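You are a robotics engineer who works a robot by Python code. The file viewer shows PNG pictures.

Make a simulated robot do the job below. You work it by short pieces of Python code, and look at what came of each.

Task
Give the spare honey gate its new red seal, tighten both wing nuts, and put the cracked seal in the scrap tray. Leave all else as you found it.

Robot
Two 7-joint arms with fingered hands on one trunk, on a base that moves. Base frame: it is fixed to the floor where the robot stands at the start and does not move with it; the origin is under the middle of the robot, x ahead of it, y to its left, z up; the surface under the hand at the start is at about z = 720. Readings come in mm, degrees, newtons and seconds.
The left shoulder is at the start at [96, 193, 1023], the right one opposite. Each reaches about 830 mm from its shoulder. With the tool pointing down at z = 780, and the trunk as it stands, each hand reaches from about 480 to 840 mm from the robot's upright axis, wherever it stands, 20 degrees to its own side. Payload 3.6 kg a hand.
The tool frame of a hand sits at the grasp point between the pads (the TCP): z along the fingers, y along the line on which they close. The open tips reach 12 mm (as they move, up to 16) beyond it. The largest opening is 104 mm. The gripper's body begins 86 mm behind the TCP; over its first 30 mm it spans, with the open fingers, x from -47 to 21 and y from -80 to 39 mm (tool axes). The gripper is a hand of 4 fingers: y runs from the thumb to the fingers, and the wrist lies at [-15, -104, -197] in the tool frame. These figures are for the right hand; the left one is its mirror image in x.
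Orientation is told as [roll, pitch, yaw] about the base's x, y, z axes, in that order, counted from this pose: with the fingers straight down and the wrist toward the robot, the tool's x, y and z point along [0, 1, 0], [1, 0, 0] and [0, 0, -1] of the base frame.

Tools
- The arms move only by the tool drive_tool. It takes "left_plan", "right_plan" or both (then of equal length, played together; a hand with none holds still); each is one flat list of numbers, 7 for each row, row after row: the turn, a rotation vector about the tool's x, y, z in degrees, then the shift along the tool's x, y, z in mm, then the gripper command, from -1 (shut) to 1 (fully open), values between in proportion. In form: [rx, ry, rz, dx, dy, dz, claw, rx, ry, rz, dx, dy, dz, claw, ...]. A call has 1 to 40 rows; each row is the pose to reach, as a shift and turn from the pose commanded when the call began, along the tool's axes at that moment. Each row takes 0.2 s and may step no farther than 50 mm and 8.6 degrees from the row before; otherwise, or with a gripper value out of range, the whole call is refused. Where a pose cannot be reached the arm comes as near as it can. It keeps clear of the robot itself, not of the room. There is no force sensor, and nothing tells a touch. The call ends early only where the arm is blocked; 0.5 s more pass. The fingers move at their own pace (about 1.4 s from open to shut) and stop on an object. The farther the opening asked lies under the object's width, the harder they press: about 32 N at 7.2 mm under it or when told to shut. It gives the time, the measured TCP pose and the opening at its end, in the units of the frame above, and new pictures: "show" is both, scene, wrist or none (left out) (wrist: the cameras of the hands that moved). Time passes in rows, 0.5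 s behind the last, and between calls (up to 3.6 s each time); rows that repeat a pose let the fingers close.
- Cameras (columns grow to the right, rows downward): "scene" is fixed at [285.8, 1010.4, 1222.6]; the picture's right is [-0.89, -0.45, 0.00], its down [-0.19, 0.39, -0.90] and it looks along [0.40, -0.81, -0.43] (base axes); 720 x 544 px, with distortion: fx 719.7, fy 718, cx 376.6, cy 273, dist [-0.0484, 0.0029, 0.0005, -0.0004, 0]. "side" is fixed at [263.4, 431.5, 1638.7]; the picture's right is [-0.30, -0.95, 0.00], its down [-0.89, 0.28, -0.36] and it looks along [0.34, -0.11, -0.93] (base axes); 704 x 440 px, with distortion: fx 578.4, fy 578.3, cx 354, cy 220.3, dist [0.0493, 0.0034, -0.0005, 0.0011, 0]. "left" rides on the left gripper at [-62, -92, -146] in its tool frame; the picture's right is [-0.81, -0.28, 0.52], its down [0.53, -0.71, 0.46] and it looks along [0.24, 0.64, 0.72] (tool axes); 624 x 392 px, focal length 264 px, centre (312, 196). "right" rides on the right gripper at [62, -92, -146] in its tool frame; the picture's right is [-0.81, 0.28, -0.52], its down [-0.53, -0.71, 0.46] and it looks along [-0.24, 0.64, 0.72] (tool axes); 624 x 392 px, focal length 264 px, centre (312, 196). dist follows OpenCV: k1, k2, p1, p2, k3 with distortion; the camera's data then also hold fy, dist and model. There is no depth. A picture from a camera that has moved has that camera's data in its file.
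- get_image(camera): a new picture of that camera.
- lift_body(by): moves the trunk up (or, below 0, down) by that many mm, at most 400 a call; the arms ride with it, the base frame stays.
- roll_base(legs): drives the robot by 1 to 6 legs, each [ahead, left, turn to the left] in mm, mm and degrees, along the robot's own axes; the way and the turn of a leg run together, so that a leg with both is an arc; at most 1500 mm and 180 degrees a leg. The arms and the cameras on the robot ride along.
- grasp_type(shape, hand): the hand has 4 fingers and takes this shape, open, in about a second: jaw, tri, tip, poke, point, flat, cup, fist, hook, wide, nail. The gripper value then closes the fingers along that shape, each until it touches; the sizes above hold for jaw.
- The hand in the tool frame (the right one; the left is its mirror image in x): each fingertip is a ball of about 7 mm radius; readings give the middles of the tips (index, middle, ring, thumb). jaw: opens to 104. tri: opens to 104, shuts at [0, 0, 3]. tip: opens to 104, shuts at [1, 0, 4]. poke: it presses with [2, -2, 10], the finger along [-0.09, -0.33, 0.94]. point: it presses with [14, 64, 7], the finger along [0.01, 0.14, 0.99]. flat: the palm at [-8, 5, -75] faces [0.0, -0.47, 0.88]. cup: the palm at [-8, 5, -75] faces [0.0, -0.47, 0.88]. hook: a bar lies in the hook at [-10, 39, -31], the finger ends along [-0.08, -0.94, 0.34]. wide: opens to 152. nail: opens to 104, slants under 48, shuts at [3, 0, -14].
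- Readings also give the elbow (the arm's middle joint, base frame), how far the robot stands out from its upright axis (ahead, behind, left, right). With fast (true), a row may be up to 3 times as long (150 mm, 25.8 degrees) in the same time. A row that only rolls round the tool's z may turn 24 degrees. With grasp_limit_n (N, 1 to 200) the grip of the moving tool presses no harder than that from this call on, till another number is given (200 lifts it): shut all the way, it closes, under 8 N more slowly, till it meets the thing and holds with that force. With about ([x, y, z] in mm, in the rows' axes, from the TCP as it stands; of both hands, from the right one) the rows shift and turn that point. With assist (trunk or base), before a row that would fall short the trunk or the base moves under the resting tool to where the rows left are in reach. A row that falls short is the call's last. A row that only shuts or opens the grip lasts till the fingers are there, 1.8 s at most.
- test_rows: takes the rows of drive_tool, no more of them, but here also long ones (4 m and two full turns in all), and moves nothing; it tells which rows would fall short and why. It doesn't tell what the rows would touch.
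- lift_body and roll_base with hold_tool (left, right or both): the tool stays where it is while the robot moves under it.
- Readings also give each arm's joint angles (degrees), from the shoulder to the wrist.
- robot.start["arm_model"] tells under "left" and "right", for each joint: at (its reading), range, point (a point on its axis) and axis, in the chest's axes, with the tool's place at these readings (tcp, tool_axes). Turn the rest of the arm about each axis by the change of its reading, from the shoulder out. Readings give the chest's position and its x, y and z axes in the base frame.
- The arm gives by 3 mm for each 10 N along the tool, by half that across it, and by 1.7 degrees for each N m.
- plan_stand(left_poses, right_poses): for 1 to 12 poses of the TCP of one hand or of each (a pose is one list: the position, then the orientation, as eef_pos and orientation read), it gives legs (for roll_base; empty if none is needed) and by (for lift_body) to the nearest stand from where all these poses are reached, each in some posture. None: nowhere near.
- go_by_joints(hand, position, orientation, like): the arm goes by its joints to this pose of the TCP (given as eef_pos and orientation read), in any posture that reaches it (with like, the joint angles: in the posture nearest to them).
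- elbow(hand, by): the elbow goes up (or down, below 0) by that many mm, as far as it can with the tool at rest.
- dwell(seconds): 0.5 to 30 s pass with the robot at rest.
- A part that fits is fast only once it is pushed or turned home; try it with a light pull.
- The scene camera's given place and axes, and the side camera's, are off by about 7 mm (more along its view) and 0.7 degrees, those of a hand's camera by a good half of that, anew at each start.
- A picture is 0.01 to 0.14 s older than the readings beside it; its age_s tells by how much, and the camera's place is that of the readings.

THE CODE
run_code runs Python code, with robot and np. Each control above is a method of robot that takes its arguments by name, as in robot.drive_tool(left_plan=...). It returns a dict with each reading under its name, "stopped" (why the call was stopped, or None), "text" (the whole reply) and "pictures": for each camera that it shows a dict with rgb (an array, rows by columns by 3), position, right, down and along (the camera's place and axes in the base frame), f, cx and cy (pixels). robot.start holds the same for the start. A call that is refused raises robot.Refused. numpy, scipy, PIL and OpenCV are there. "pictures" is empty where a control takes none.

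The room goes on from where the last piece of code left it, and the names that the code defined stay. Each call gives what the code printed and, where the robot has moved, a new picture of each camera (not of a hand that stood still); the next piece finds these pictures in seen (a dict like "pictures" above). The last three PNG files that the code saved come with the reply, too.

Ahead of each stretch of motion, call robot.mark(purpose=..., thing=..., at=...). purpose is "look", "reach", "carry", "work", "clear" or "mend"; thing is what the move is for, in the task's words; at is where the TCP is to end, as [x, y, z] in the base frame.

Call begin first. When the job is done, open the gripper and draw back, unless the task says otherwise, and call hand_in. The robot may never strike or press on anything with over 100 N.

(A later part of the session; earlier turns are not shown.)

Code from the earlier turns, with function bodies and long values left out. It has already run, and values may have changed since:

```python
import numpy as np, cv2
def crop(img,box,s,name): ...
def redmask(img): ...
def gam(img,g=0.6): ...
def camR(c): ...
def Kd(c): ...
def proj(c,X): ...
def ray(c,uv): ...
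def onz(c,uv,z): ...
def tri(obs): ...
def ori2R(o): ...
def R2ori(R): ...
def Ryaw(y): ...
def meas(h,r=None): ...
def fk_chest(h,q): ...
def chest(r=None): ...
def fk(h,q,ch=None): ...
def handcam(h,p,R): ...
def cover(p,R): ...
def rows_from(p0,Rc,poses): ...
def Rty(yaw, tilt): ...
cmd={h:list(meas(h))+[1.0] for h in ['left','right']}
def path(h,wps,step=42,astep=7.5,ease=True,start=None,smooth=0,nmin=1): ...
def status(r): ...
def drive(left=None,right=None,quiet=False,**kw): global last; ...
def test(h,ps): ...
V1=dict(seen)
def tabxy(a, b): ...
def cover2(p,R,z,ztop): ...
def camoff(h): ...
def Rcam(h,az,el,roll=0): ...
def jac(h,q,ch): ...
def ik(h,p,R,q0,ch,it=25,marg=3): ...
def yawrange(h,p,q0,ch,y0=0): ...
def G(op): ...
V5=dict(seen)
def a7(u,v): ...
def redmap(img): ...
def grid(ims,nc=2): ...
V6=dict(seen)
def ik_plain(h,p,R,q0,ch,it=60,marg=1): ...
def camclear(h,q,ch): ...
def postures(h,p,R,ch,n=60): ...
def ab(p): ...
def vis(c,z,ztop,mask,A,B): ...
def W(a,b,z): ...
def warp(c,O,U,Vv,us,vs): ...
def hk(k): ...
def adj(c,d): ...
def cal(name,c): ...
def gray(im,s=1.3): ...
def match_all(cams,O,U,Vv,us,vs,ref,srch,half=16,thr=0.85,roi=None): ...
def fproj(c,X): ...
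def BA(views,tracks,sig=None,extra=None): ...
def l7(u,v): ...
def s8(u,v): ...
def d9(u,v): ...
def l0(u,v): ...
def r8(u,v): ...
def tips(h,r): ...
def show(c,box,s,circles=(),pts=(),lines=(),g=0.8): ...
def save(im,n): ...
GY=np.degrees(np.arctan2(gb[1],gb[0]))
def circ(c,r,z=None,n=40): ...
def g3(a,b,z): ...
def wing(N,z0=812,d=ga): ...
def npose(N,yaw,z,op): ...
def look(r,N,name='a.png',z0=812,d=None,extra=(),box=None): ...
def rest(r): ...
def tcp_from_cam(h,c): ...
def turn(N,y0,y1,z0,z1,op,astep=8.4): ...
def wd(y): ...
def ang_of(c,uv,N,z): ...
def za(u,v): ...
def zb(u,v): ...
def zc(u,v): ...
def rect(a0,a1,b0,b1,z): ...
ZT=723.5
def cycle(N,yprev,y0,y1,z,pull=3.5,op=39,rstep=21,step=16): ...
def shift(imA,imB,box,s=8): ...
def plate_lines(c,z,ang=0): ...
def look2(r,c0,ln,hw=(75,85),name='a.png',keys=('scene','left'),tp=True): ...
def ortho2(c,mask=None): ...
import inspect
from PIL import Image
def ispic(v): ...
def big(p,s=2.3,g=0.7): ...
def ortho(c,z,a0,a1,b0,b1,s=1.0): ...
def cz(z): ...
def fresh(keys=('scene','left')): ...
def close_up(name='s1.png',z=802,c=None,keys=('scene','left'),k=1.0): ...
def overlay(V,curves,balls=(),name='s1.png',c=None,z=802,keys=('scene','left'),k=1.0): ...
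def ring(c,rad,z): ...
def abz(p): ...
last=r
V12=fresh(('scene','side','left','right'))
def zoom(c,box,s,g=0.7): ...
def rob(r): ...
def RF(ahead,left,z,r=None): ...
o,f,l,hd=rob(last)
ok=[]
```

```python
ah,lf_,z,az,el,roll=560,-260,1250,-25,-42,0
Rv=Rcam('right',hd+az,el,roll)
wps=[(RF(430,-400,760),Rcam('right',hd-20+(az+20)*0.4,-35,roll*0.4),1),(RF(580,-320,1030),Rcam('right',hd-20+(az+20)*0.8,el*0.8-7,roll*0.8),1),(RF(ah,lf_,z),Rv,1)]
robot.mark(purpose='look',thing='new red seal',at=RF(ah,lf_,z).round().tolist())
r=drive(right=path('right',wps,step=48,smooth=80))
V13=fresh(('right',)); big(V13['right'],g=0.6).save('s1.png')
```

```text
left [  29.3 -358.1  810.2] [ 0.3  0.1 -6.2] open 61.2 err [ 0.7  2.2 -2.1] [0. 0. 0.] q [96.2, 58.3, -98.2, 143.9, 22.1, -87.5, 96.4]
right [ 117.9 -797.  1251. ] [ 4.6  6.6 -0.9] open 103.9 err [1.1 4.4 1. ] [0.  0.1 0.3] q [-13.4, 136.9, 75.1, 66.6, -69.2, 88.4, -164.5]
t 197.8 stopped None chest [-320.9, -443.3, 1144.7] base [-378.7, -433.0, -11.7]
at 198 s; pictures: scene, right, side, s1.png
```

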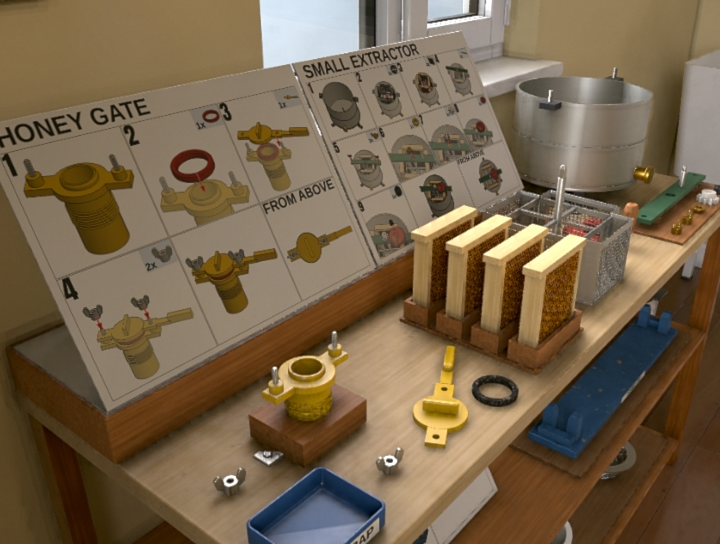

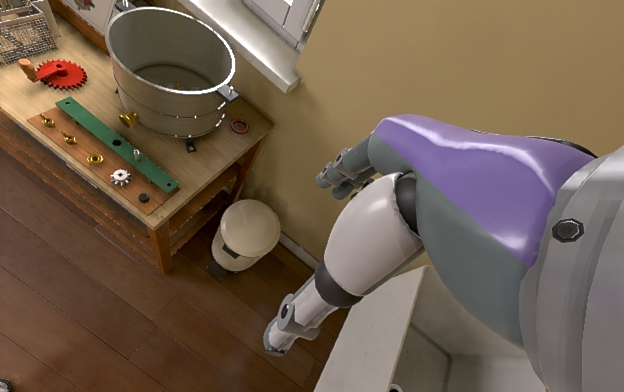

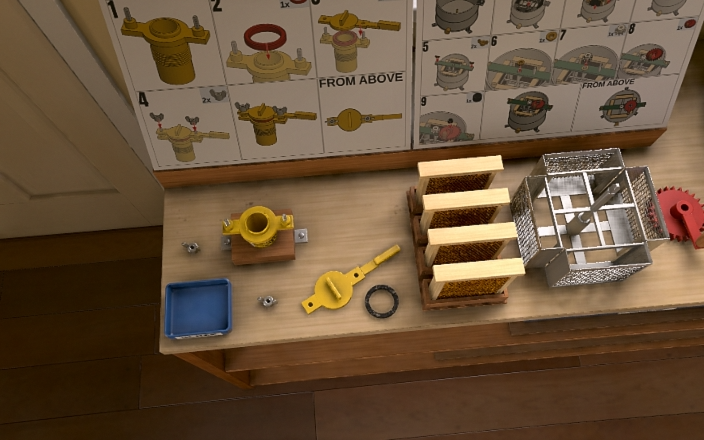

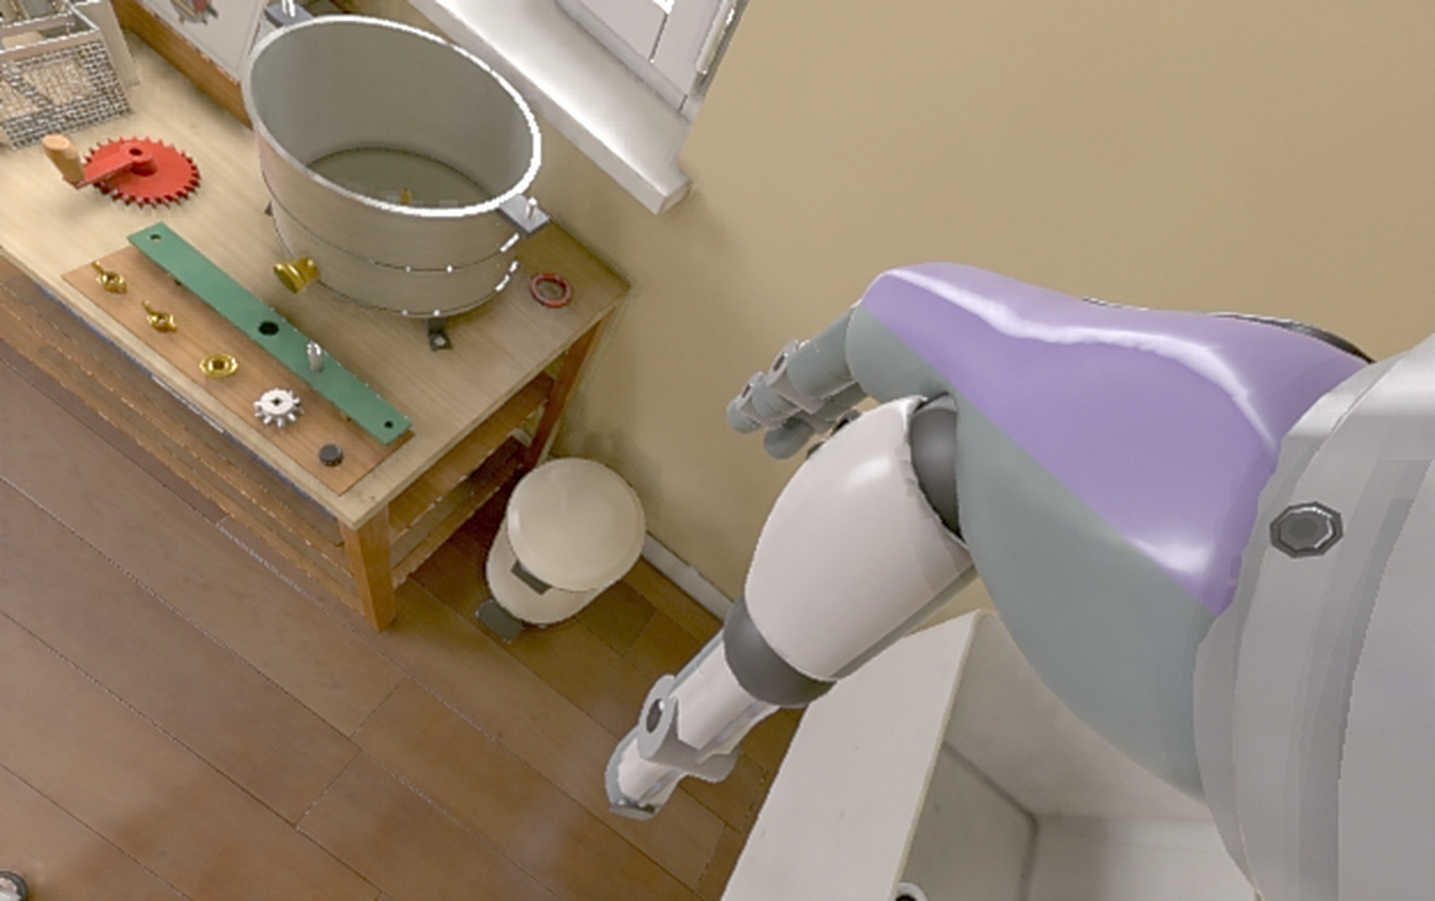

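```python
c13=V13['right']; c1=cal('right',V1['right']); c6=cal('right',V6['right']); c5=cal('right',V5['right']); cs=V12['scene']
zoom(c13,(130,20,330,220),6.5,0.6).save('s1.png')
def AB(c,uv,z): return np.round(ab(np.array(onz(c,uv,z)).ravel()),1)
print('cam',abz(c13['position']))
for nm,uv,z in (('ring',(551/2.3-0.3,289/2.3-0.3),731),('bench back right',(630/2.3,286/2.3),ZT),('bench front right',(354/2.3,521/2.3),ZT),('drum foot',(439/2.3,341/2.3),727),('board corner',(341/2.3,493/2.3),727)):
    print(nm,AB(c13,uv,z))
zoom(cs,(480,30,720,220),6,0.7).save('s2.png')
zoom(c6,(230,150,500,392),5,0.7).save('s3.png')
```

```text
cam [1488. -116. 1408.]
ring [1227.5  399.4  731. ]
bench back right [1293.5  504.2  723.5]
bench front right [1293.3   15.7  723.5]
drum foot [1195.6  232.2  727. ]
board corner [1264.    28.3  727. ]
at 198 s; pictures: s1.png, s2.png, s3.png
```

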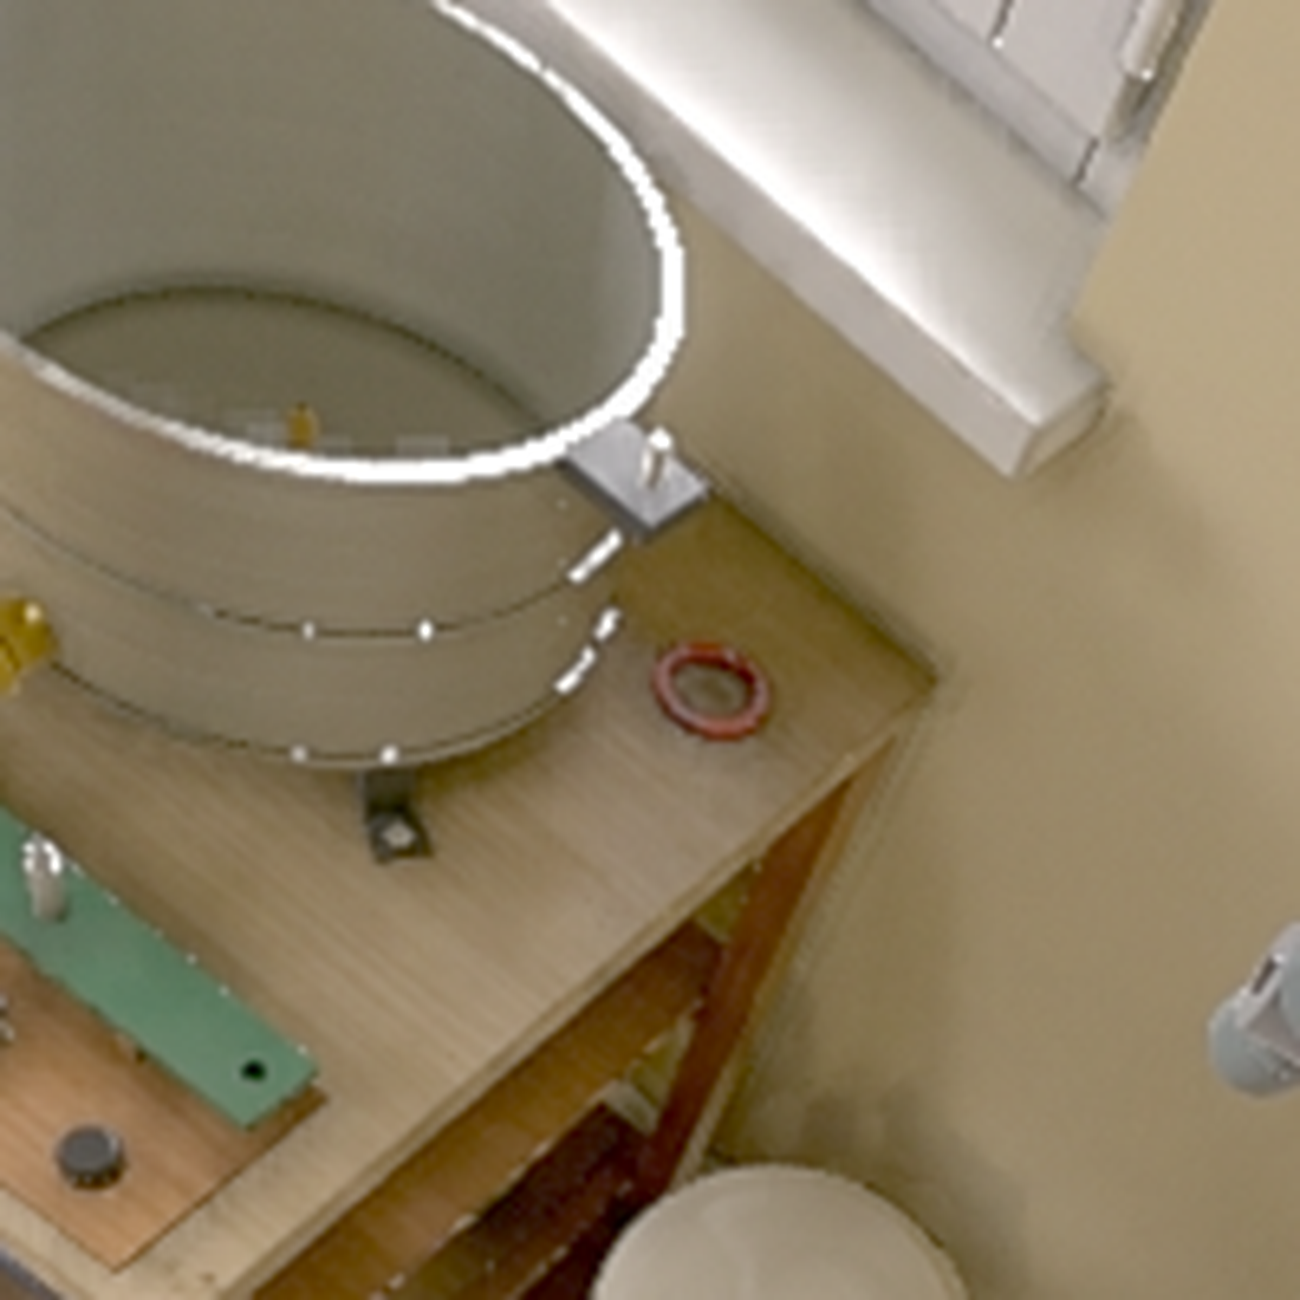

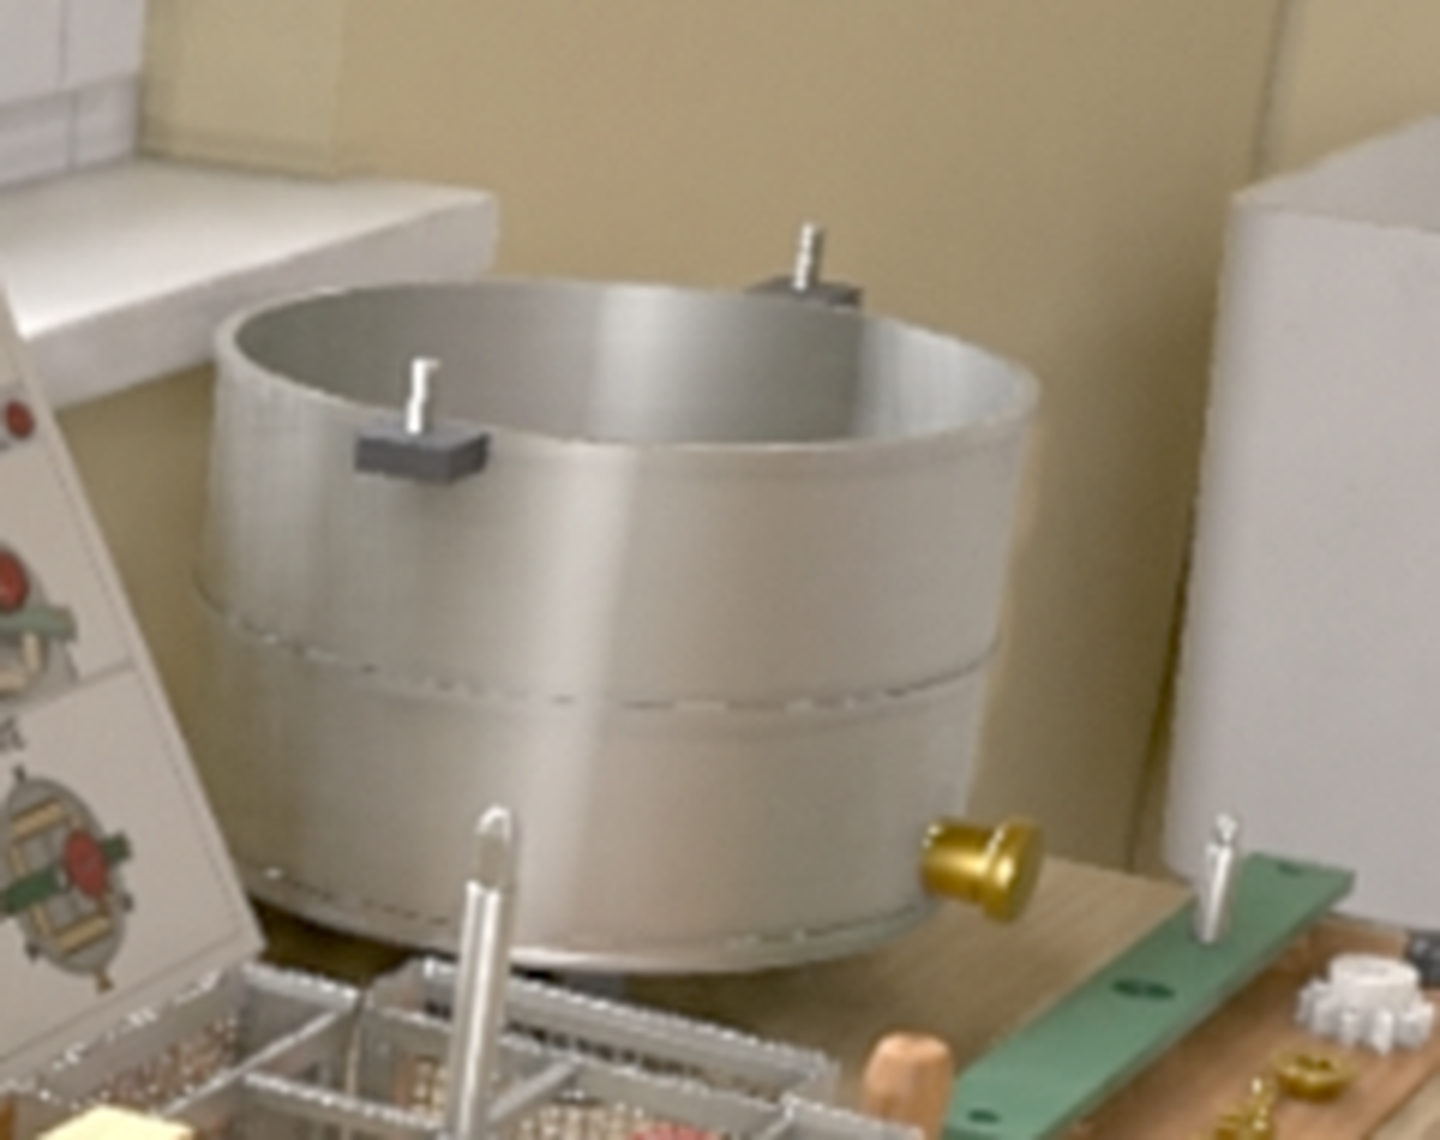

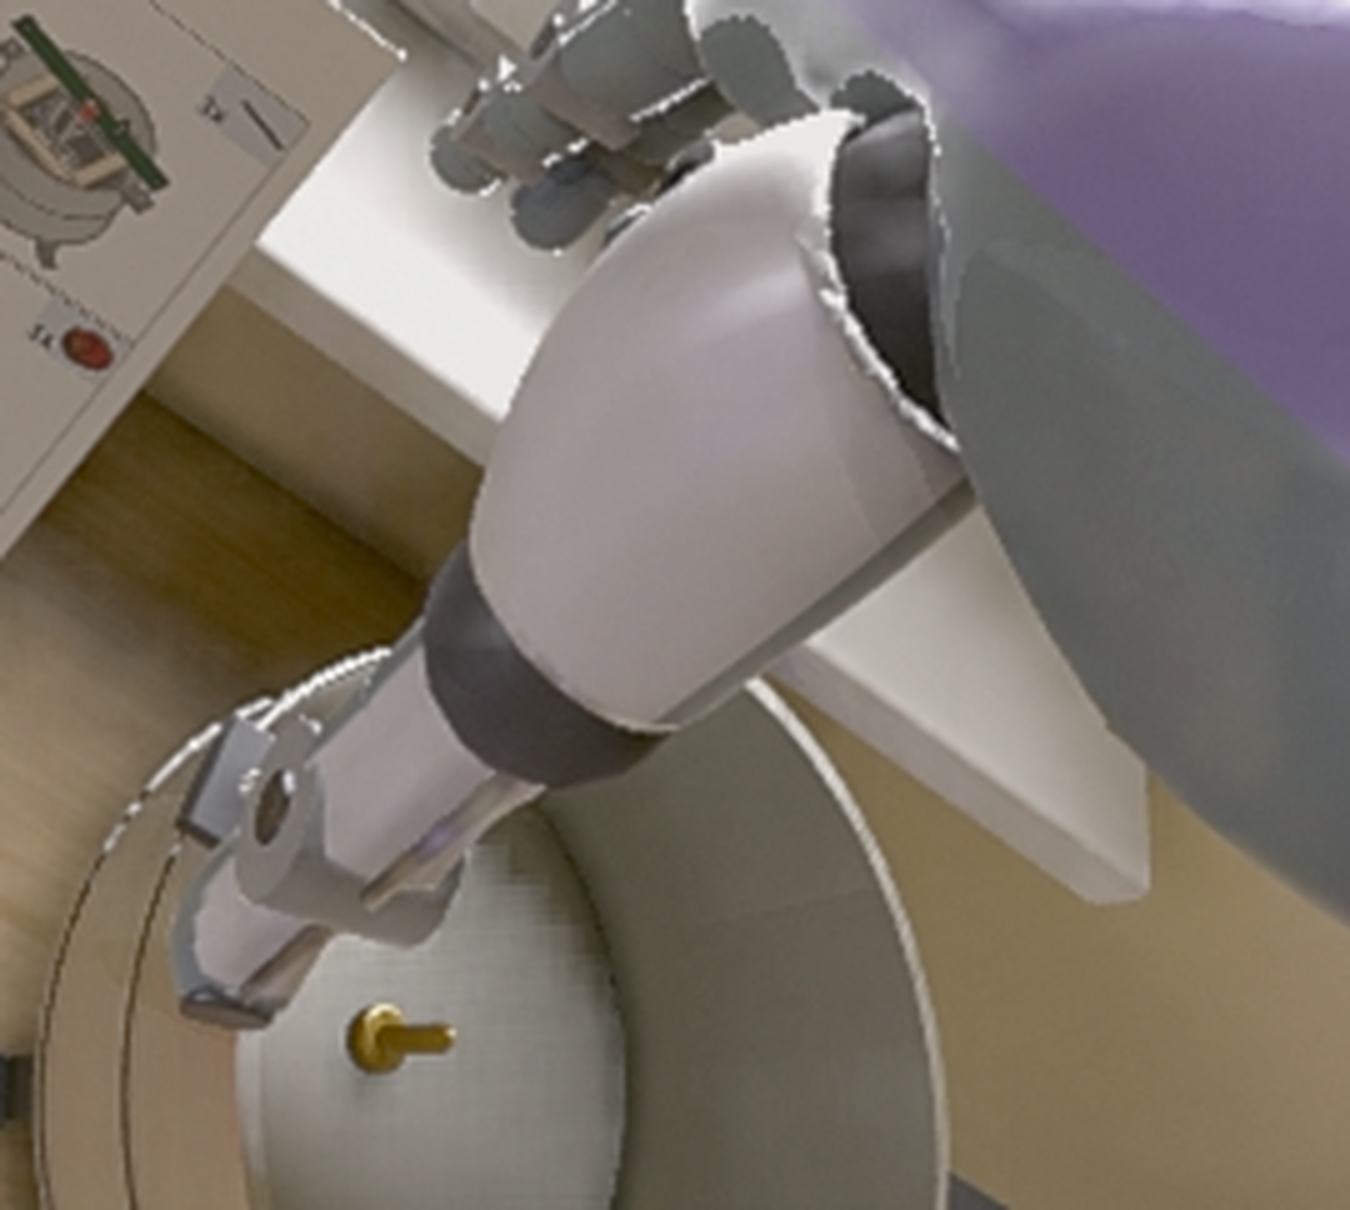

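```python
def p13(x,y): return np.array([130+(x+0.5)/6.5-0.5,20+(y+0.5)/6.5-0.5])
def psc(x,y): return np.array([480+(x+0.5)/6-0.5,30+(y+0.5)/6-0.5])
def p6(x,y): return np.array([230+(x+0.5)/5-0.5,150+(y+0.5)/5-0.5])
def T_(obs):
    X=tri(obs); X=X[0] if isinstance(X,tuple) else X
    e=[round(float(np.linalg.norm(np.array(proj(c,X)).ravel()-u)),1) for c,u in obs]
    return np.round(ab(X),1),e
print('sill top front right',T_([(c13,p13(1030,425)),(cs,psc(497,197)),(c6,p6(1147,885))]))
print('sill bottom front right',T_([(c13,p13(1013,476)),(cs,psc(497,255)),(c6,p6(1092,903))]))
print('right stud top',T_([(c13,p13(661,432)),(cs,psc(812,228))]))
print('right lug outer front corner',T_([(c13,p13(650,528)),(cs,psc(861,290))]))
print('left stud top',T_([(c13,np.array([289/2.3,2/2.3])),(cs,psc(424,360)),(c1,np.array([305/2.3,242/2.3]))]))
for x,y in ((681,270),(640,400),(540,460),(400,481),(200,440),(600,115)):
    print('rim',AB(c13,p13(x,y),915))
print('lug',[AB(c13,p13(*q),915) for q in ((650,528),(707,487),(562,455),(625,420))])
print('ring',AB(c13,p13(711,689),729), [AB(c13,p13(*q),729) for q in ((652,680),(770,700),(700,641),(722,738))])
print('sill wall corner',AB(c13,p13(1106,380),950), AB(c13,p13(1066,327),950))
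c12=V12['right']
print('bin lid centre',T_([(c13,np.array([576/2.3,524/2.3])),(c12,np.array([133,139.]))]))
print('bin pedal',T_([(c13,np.array([497/2.3,622/2.3])),(c12,np.array([165,248.]))]))
print('bin lid edge',[AB(c13,np.array(q)/2.3,380) for q in ((644,520),(508,525),(575,458),(580,590))])
print('sink',[AB(c13,np.array(q)/2.3,860) for q in ((975,613),(900,880))])
print('bench leg foot',AB(c13,np.array((383,630))/2.3,0))
```

```text
sill top front right (array([1298. ,  454. ,  930.9]), [0.8, 1.4, 0.7])
sill bottom front right (array([1300.4,  451.3,  906.7]), [0.8, 0.6, 1.0])
right stud top (array([1229.7,  302.8,  947.4]), [1.2, 1.3])
right lug outer front corner (array([1244.1,  286.5,  925. ]), [0.6, 0.7])
left stud top (array([934.4, 302.6, 944.1]), [2.3, 1.3, 3.5])
rim [1157.9  409.   915. ]
rim [1195.3  341.4  915. ]
rim [1195.8  287.8  915. ]
rim [1177.4  240.9  915. ]
rim [1132.5  201.8  915. ]
rim [1084.   446.7  915. ]
lug [array([1238.3,  296.7,  915. ]), array([1237.1,  329.9,  915. ]), array([1198.3,  296.2,  915. ]), array([1199. ,  328.8,  915. ])]
ring [1226.7  399.5  729. ] [array([1206.3,  380.8,  729. ]), array([1248.6,  417.7,  729. ]), array([1204.7,  417.7,  729. ]), array([1248.7,  381.1,  729. ])]
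sill wall corner [1308.4  486.7  950. ] [1280.8  495.6  950. ]
bin lid centre (array([1451.6,  310. ,  359.7]), [0.2, 0.3])
bin pedal (array([1452.4,  165.4,   34. ]), [0.2, 0.3])
bin lid edge [array([1543.5,  392. ,  380. ]), array([1368.2,  224.9,  380. ]), array([1371.6,  400.7,  380. ]), array([1531.5,  215.3,  380. ])]
sink [array([1904.4,  339.2,  860. ]), array([1910.5,   36.5,  860. ])]
bench leg foot [1289.5   29.1    0. ]
at 198 s; pictures: none, as the robot has not moved
```

```python
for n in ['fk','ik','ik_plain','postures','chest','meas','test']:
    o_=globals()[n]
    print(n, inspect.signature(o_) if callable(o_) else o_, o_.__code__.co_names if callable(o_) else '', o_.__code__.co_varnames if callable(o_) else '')
am=robot.start['arm_model']
print(am['right'])
print(last['chest position'],last['chest axes'])
```

```text
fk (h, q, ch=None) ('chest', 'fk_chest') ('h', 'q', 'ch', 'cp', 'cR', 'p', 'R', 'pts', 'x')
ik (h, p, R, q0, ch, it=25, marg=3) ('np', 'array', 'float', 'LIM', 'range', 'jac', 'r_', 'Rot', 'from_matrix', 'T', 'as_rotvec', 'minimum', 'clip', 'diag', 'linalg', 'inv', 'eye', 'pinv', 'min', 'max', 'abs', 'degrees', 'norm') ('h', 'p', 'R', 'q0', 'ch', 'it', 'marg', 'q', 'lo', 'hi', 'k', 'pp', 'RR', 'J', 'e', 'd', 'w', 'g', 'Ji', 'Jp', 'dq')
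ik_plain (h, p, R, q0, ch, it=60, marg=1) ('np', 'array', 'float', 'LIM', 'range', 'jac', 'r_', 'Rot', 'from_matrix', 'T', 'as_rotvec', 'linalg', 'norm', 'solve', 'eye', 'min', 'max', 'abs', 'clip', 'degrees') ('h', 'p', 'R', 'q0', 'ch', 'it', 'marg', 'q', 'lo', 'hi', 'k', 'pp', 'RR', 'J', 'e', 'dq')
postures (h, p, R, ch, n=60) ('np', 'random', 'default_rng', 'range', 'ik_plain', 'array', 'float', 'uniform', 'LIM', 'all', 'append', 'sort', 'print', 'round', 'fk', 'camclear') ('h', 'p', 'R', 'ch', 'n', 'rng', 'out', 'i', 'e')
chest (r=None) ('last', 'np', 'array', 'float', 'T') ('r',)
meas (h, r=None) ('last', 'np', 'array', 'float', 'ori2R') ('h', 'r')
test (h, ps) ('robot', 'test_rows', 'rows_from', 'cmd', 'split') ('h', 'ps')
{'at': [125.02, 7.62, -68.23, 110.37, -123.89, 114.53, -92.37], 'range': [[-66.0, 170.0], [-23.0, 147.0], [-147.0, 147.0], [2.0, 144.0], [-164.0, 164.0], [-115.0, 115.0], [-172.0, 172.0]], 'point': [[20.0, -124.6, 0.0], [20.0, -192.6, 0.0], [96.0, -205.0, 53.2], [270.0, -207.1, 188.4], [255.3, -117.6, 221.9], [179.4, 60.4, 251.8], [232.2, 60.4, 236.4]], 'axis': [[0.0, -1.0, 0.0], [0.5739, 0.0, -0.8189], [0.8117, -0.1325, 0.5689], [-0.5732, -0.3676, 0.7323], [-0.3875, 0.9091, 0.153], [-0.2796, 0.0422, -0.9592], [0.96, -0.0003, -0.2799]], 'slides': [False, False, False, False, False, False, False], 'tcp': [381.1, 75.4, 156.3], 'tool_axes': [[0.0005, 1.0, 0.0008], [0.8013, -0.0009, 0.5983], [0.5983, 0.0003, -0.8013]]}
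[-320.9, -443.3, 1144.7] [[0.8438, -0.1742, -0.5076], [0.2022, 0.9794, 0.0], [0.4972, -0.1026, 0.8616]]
at 198 s; pictures: none, as the robot has not moved
```

```python
from scipy.spatial.transform import Rotation as Rot
RING=W(1226.7,399.5,734.5)
def Rlean(psi,lam):
    R0=Ryaw(GY+psi)
    R1=R0@Rot.from_euler('y',lam,degrees=True).as_matrix()
    return R1
Rr=Rlean(60,4)
print('top leans to tool x:', (Ryaw(GY+60).T@(Rr@np.array([0,0,-100.]))), 'wrist',abz(RING+Rr@np.array([-15,-104,-197.])),'cam',abz(RING+Rr@np.array([62,-92,-146.])))
def chest_at(a_,b_,head,dz=0,dx=0,pitch=0):
    o,f,l,hd=rob(last); cp,cR=chest()
    Rz=Rot.from_euler('z',GY+head-hd,degrees=True).as_matrix()
    p=W(a_,b_,0)+Rz@(cp-o)+np.array([0,0,dz])
    return p,Rz@cR
print(fk('right',last['right_joint angles']))
for st in ((1530,-190,40),(1500,-230,28),(1560,-160,45)):
    print('stand',st); ch=chest_at(*st)
    postures('right',RING,Rr,ch,n=40)
```

```text
top leans to tool x: [ -7.    0.  -99.8] wrist [1330.  372.  930.] cam [1280.  309.  884.]
(array([ 118.4, -797.4, 1250.8]), array([[ 0. ,  1. , -0.1],
       [ 1. , -0. ,  0.1],
       [ 0.1, -0.1, -1. ]]), [array([-329.2, -568.8, 1134.5]), array([-343. , -635.4, 1134.5]), array([-309.5, -707.6, 1183.8]), array([-208.9, -859.8, 1307.4]), array([-129.8, -867.7, 1362.5]), array([  36.8, -826.9, 1456.9]), array([  64.7, -823.8, 1409.6])])
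stand (1530, -190, 40)
[ 99.  36. -93.  71.  65. -34.  27.] elbow [ 415. -932. 1034.] cam 597.0
[  76.   29.  -48.   71. -132.   53. -171.] elbow [ 370. -924.  948.] cam 519.0
[ 110.   34. -112.   71. -108.   25. -146.] elbow [ 426. -918. 1072.] cam 625.0
[ 118.   30. -128.   71.   77.  -17.   40.] elbow [ 430. -898. 1102.] cam 639.0
[ 64.   9. -11.  71.  26. -67. -13.] elbow [ 314. -857.  894.] cam 501.0
[  64.    1.    2.   71. -163.   71.  158.] elbow [ 295. -823.  890.] cam 517.0
[ 72. -20.  38.  71.  -8. -73. -48.] elbow [ 266. -728.  925.] cam 601.0
[ 125.  -18.  146.   71.  -62.  -38. -102.] elbow [ 349. -695. 1134.] cam 642.0
[125. -18. 146.  71. 118.  38.  78.] elbow [ 349. -695. 1134.] cam 642.0
stand (1500, -230, 28)
[ 109.   15. -115.   46.  110.  -25.   -6.] elbow [ 358. -869. 1060.] cam 626.0
[ 78.   0. -15.  46.  29. -60. -24.] elbow [ 293. -824.  945.] cam 563.0
[  77.   -6.    1.   46. -163.   63.  148.] elbow [ 283. -800.  944.] cam 576.0
[ 82. -19.  35.  46.  -9. -64. -48.] elbow [ 271. -749.  964.] cam 614.0
[118. -19. 146.  46.  96.  36.  99.] elbow [ 321. -737. 1097.] cam 642.0
[118. -19. 145.  46. -83. -36. -81.] elbow [ 320. -736. 1096.] cam 642.0
stand (1560, -160, 45)
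[ 96.  40. -88.  77.  55. -38.  38.] elbow [ 446. -952. 1026.] cam 589.0
[  77.   35.  -56.   77. -134.   51. -157.] elbow [ 413. -951.  961.] cam 524.0
[ 107.   39. -107.   77.   58.  -30.   47.] elbow [ 458. -939. 1064.] cam 620.0
[  66.   25.  -32.   77. -144.   61. -171.] elbow [ 375. -927.  913.] cam 485.0
[ -65.  144.   58.   77. -121.   24. -124.] elbow [ 463. -922. 1094.] cam 635.0
[-65. 144.  58.  77.  59. -24.  56.] elbow [ 463. -922. 1094.] cam 635.0
[ 119.   33. -129.   77. -121.   20. -119.] elbow [ 465. -911. 1108.] cam 640.0
[ 121.   32. -134.   77.   58.  -18.   66.] elbow [ 465. -903. 1117.] cam 642.0
[ 60.  11. -10.  77.  23. -69.  -6.] elbow [ 332. -880.  882.] cam 478.0
[  60.    4.   -1.   77. -163.   71.  166.] elbow [ 314. -852.  877.] cam 488.0
[ 60.  -1.   6.  77.  12. -73. -20.] elbow [ 302. -831.  877.] cam 501.0
[ 69. -22.  39.  77. -10. -73. -45.] elbow [ 268. -737.  915.] cam 590.0
[ 127.  -20.  146.   77.  -55.  -38. -105.] elbow [ 358. -692. 1142.] cam 642.0
[127. -20. 146.  77. 125.  38.  75.] elbow [ 358. -692. 1142.] cam 642.0
at 198 s; pictures: none, as the robot has not moved
```

```python
ST=(1535,-185,41)
def to_now(p,R,st=ST):
    o,f,l,hd=rob(last)
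    Rz=Rot.from_euler('z',hd-(GY+st[2]),degrees=True).as_matrix()
    return o+Rz@(p-W(st[0],st[1],0)),Rz@R
PRE=W(1385,335,830)
wp_world=[(PRE,Rr),(W(1290,385,775),Rr),(W(1226.7,399.5,760),Rr),(RING,Rr)]
wp_now=[to_now(p,R) for p,R in wp_world]
print([np.round(p) for p,_ in wp_now])
rows=path('right',[(wp_now[0][0],wp_now[0][1],G(66))],step=48)
rows2=rows+path('right',[(p,R,G(66)) for p,R in wp_now[1:]],step=30,start=list(rows[-1]))
print(len(rows),len(rows2),test('right',rows2))
ch=chest()
q0=np.array(last['right_joint angles'])
for like in ([99,36,-93,100,65,-34,27],[110,34,-112,100,-108,25,-146],[-50,140,58,100,-121,24,-124]):
    res=ik('right',wp_now[0][0],wp_now[0][1],like,ch)
    q1=res[0] if isinstance(res,tuple) else res
    print('q1',np.round(q1), res[1:] if isinstance(res,tuple) else '')
    for t in np.linspace(0,1,7):
        p,R,pts=fk('right',q0+(q1-q0)*t,ch)
        print('   ',abz(p),'elbow',abz(pts[3]),'wrist',abz(pts[5]))
```

```text
[array([  55., -756.,  830.]), array([ 161., -738.,  775.]), array([ 220., -712.,  760.]), array([ 220., -712.,  734.])]
11 20 right hand would fall short: row 20 (row 20: joint 1, 2 at its end (1 is at the shoulder); short by 4.0 mm and 0.0 degrees; another posture of the arm reaches the last pose; with assist the robot looks for a place from which the rows are in reach)
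q1 [102.  72. -90. 119.  56. -44.  41.] (np.float64(2.1723631299120547e-13),)
    [1519.  -33. 1251.] elbow [1650. -339. 1307.] wrist [1565. -106. 1457.]
    [1545.  -32. 1286.] elbow [1698. -413. 1309.] wrist [1659. -155. 1434.]
    [1615.  -22. 1316.] elbow [1738. -474. 1274.] wrist [1746. -198. 1361.]
    [1718.   -5. 1276.] elbow [1763. -504. 1214.] wrist [1784. -218. 1251.]
    [1751.   16. 1125.] elbow [1772. -496. 1150.] wrist [1751. -207. 1139.]
    [1643.    1.  946.] elbow [1766. -455. 1106.] wrist [1661. -189. 1063.]
    [1492. -104.  830.] elbow [1747. -397. 1095.] wrist [1554. -192. 1026.]
q1 [ 120.   71. -111.  119. -125.   39. -134.] (np.float64(1.4710248408575166e-13),)
    [1519.  -33. 1251.] elbow [1650. -339. 1307.] wrist [1565. -106. 1457.]
    [1691.  -61. 1240.] elbow [1700. -422. 1312.] wrist [1668. -163. 1438.]
    [1817. -114. 1164.] elbow [1740. -488. 1272.] wrist [1763. -212. 1358.]
    [1842. -136. 1038.] elbow [1765. -514. 1206.] wrist [1798. -229. 1237.]
    [1762. -112.  922.] elbow [1773. -496. 1144.] wrist [1752. -208. 1123.]
    [1621.  -86.  856.] elbow [1764. -446. 1112.] wrist [1651. -185. 1054.]
    [1492. -104.  830.] elbow [1745. -387. 1124.] wrist [1555. -192. 1026.]
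q1 [ -37.  115.   40.  119. -129.   30. -122.] (np.float64(1.8065669334563454e-13),)
    [1519.  -33. 1251.] elbow [1650. -339. 1307.] wrist [1565. -106. 1457.]
    [1546.    2. 1178.] elbow [1666. -335. 1284.] wrist [1562.  -84. 1384.]
    [1565.   21. 1104.] elbow [1681. -335. 1260.] wrist [1561.  -76. 1305.]
    [1570.   22. 1028.] elbow [1695. -338. 1237.] wrist [1561.  -82. 1226.]
    [1560.    3.  954.] elbow [1709. -345. 1214.] wrist [1560. -105. 1150.]
    [1533.  -38.  885.] elbow [1721. -355. 1192.] wrist [1558. -142. 1082.]
    [1492. -104.  830.] elbow [1732. -367. 1172.] wrist [1555. -192. 1026.]
at 198 s; pictures: scene, side
```

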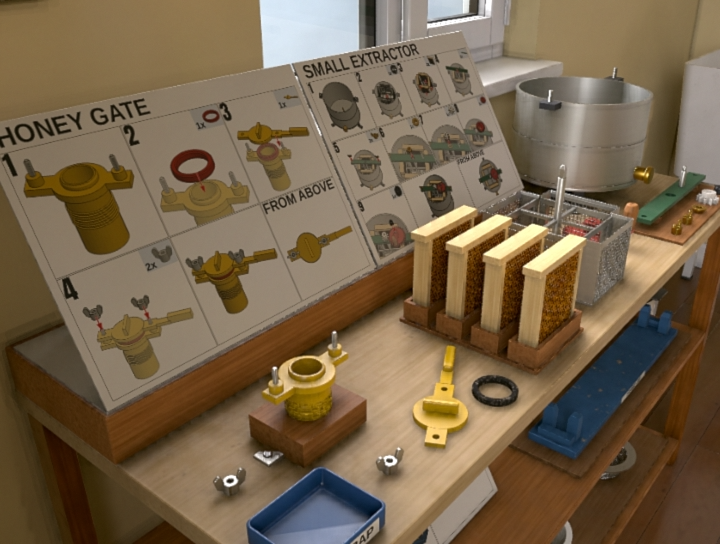

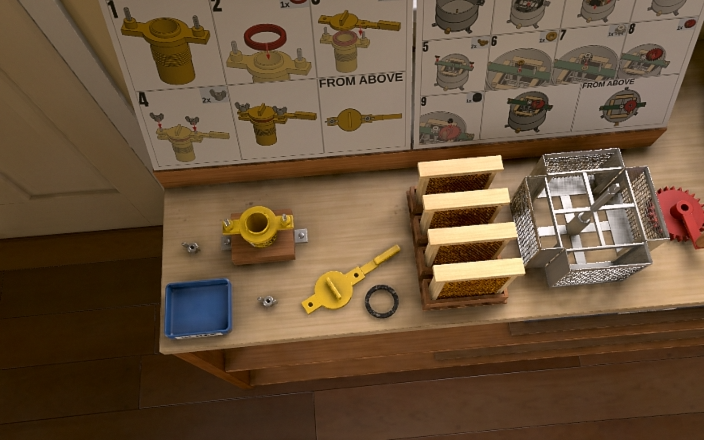

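```python
o,f,l,hd=rob(last)
pl=RF(420,340,930)
rowsL=path('left',[(RF(420,230,850),Ryaw(hd+2),G(60)),(pl,Ryaw(hd),G(60))],step=46,smooth=40)
print(test('left',rowsL))
robot.mark(purpose='reach',thing='new red seal',at=RING.round(1).tolist())
r=drive(left=rowsL)
r=robot.grasp_type(shape='tri',hand='right'); last=r
p_,R_=to_now(PRE,Rr)
try:
    r=robot.go_by_joints(hand='right',position=p_.tolist(),orientation=list(map(float,R2ori(R_))),like=[102,72,-90,119,56,-44,41]); last=r
    cmd['right'][:2]=meas('right'); print(r['text'])
except robot.Refused as e: print('refused',e)
```

```text
every row is in reach
left [ 102.7 -182.7  927.2] [ -0.1  -0.2 -11.7] open 61.3 err [ 1.2  2.5 -2.8] [-0.1 -0.2 -0. ] q [109.1, 96.9, -82.0, 133.6, 63.7, -58.0, 44.7]
right [ 117.9 -797.4 1250.7] [ 4.6  6.6 -1. ] open 103.9 err [1.1 4.  0.7] [0.  0.1 0.2] q [-13.4, 136.8, 75.1, 66.8, -69.3, 88.3, -164.4]
t 199.8 stopped None chest [-320.9, -443.4, 1144.7] base [-378.7, -433.1, -11.7]
time_s: 205.6
left_eef_pos: [102.6, -183.0, 927.4]
left_orientation: [-0.1, -0.2, -11.7]
left_opening: 61.3
left_shape: tri
left_fingertips: [[-8.3, 37.1, 4.2], [8.8, 36.2, 4.4], [25.3, -6.6, -54.8], [0.0, -39.1, 2.4]]
left_joint angles: [118.0, 96.7, -91.0, 133.5, 63.0, -58.7, 44.4]
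left_elbow: [-211.2, 51.2, 1135.6]
right_eef_pos: [55.2, -755.9, 829.8]
right_orientation: [4.0, 0.1, 7.3]
right_opening: 101.6
right_shape: tri
right_fingertips: [[8.9, 58.7, 3.3], [-9.2, 58.7, 4.2], [-24.7, -6.9, -55.7], [0.1, -59.9, 1.8]]
right_joint angles: [101.0, 71.9, -89.7, 118.4, 55.3, -44.3, 41.0]
right_elbow: [-288.3, -940.1, 1097.0]
trunk travel left (down, up): [-370.0, 167.0]
robot x, y, heading: [-378.7, -433.0, -11.7]
stands out: [569.0, 267.0, 571.0, 546.0]
chest position: [-322.5, -443.7, 1147.1]
chest axes: [[0.8455, -0.1745, -0.5046], [0.2022, 0.9794, 0.0], [0.4942, -0.102, 0.8634]]
at 206 s; pictures: scene, right, left, side
```

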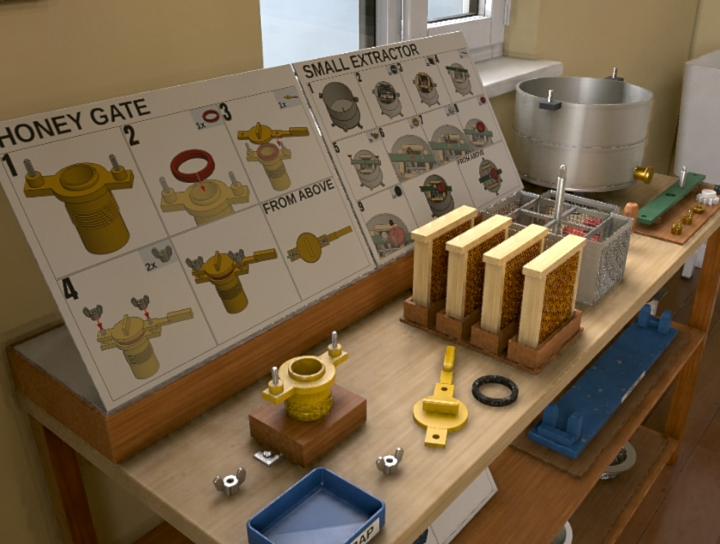

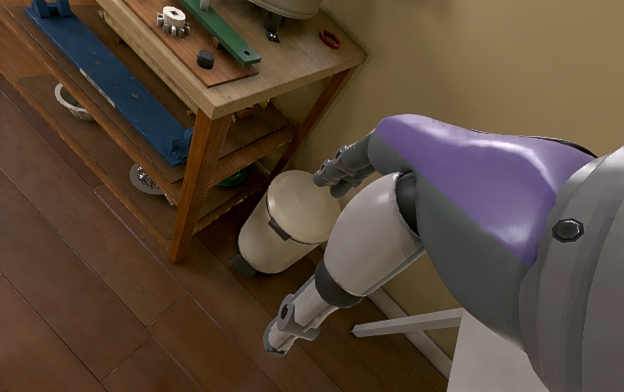

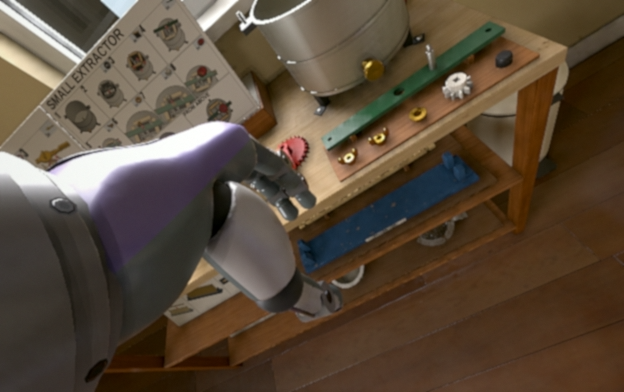

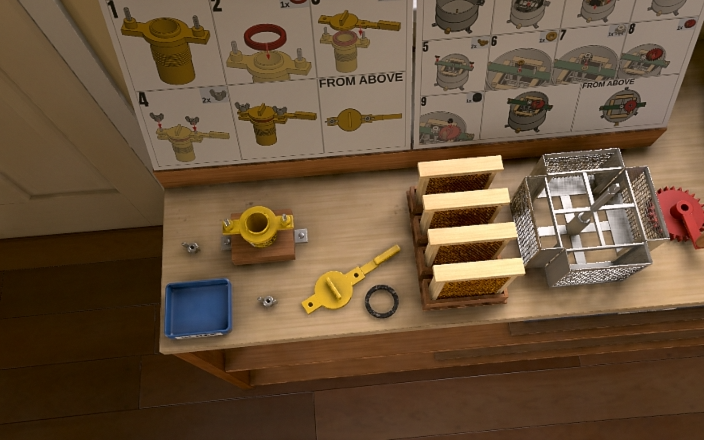

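```python
V14=fresh(('right',)); c14=V14['right']
zoom(c14,(270,0,390,90),10,0.6).save('s1.png')
print('ring',T_([(c13,p13(711,689)),(c14,np.array([329.3,39.0]))]), AB(c14,(329.3,39.0),729))
def leg_to(a_,b_,head,r=None):
    o,f,l,hd=rob(last if r is None else r)
    d=W(a_,b_,0)-o; d=np.array([d@f,d@l]); th=np.radians(GY+head-hd)
    if abs(th)<1e-4: return [float(d[0]),float(d[1]),0.]
    Vm=np.array([[np.sin(th),-(1-np.cos(th))],[1-np.cos(th),np.sin(th)]])/th
    v=np.linalg.solve(Vm,d); return [float(v[0]),float(v[1]),float(np.degrees(th))]
def sweep(legs,pts,n=6):
    o,f,l,hd=rob(last); loc=[np.array([(p-o)@f,(p-o)@l,p[2]]) for p in map(np.array,pts)]
    pos=o[:2].copy(); h=np.radians(hd)
    for v0,v1,tn in legs:
        for k in range(n):
            for _ in range(20):
                dt=1/n/20; h+=np.radians(tn)*dt/2
                pos+=dt*(v0*np.array([np.cos(h),np.sin(h)])+v1*np.array([-np.sin(h),np.cos(h)])); h+=np.radians(tn)*dt/2
            F=np.array([np.cos(h),np.sin(h)]); L=np.array([-np.sin(h),np.cos(h)])
            print('base',abz(np.r_[pos,0])[:2],round(np.degrees(h)-GY),[abz(np.r_[pos+q[0]*F+q[1]*L,q[2]]).astype(int).tolist() for q in loc])
leg=leg_to(*ST); print(leg)
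sweep([leg],[last['right_eef_pos'],last['right_elbow'],last['left_eef_pos'],last['left_elbow']])
```

```text
ring (array([1223.3,  405. ,  721.6]), [0.2, 0.3]) [1230.2  387.1  729. ]
[297.1136529840381, -401.3795054271441, 40.27729546495472]
base [1334. -543.] 7 [[1496, -27, 830], [1783, -291, 1097], [939, -171, 927], [822, -544, 1136]]
base [1390. -482.] 14 [[1491, 50, 830], [1806, -179, 1097], [955, -158, 927], [881, -542, 1136]]
base [1439. -414.] 21 [[1477, 125, 830], [1817, -65, 1097], [969, -144, 927], [941, -534, 1136]]
base [1479. -342.] 28 [[1454, 198, 830], [1814, 49, 1097], [981, -128, 927], [999, -519, 1136]]
base [1511. -265.] 34 [[1423, 269, 830], [1798, 163, 1097], [991, -111, 927], [1055, -497, 1136]]
base [1534. -185.] 41 [[1384, 335, 830], [1769, 273, 1097], [1000, -93, 927], [1108, -469, 1136]]
at 206 s; pictures: s1.png
```

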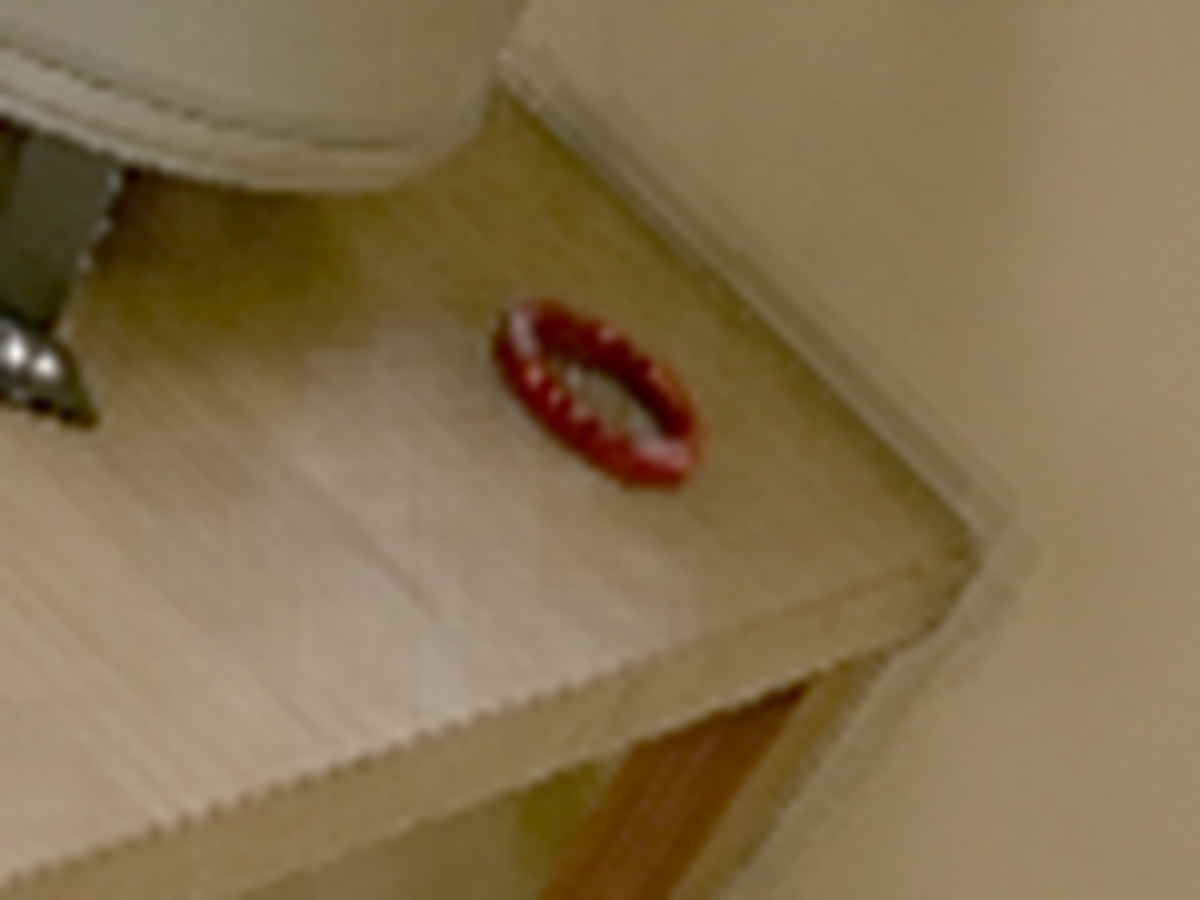

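```python
r=robot.roll_base(legs=[leg]); last=r
for h in ('left','right'): cmd[h][:2]=meas(h)
print(r['text']); print(abz(rob(r)[0]), rob(r)[3]-GY, abz(cmd['right'][0]), R2ori(cmd['right'][1]), R2ori(Rr))
V15=fresh(('right','left','scene')); big(V15['right'],g=0.6).save('s1.png')
```

```text
time_s: 209.9
left_eef_pos: [175.3, -281.3, 927.6]
left_orientation: [-0.1, -0.1, 28.9]
left_opening: 61.3
left_shape: tri
left_fingertips: [[-8.3, 37.1, 4.2], [8.8, 36.2, 4.4], [25.3, -6.6, -54.8], [0.0, -39.1, 2.4]]
left_joint angles: [118.0, 96.7, -91.0, 133.5, 63.0, -58.7, 44.5]
left_elbow: [-211.5, -305.0, 1137.4]
right_eef_pos: [512.6, -747.5, 830.7]
right_orientation: [4.0, 0.0, 48.0]
right_opening: 101.6
right_shape: tri
right_fingertips: [[8.9, 58.7, 3.3], [-9.2, 58.7, 4.2], [-24.7, -6.9, -55.7], [0.1, -59.9, 1.8]]
right_joint angles: [101.0, 71.9, -89.6, 118.3, 55.6, -44.2, 40.8]
right_elbow: [374.4, -1107.0, 1096.3]
trunk travel left (down, up): [-372.0, 165.0]
robot x, y, heading: [-26.5, -783.9, 28.8]
stands out: [569.0, 267.0, 572.0, 546.0]
chest position: [23.0, -754.8, 1148.5]
chest axes: [[0.7562, 0.4169, -0.5043], [-0.483, 0.8756, -0.0003], [0.4415, 0.2438, 0.8635]]
[1537. -177.    0.] 41.22270453504528 [1385.  341.  831.] [ 4.  0. 48.] [ 4.   0.  47.6]
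at 210 s; pictures: scene, right, left, side, s1.png
```

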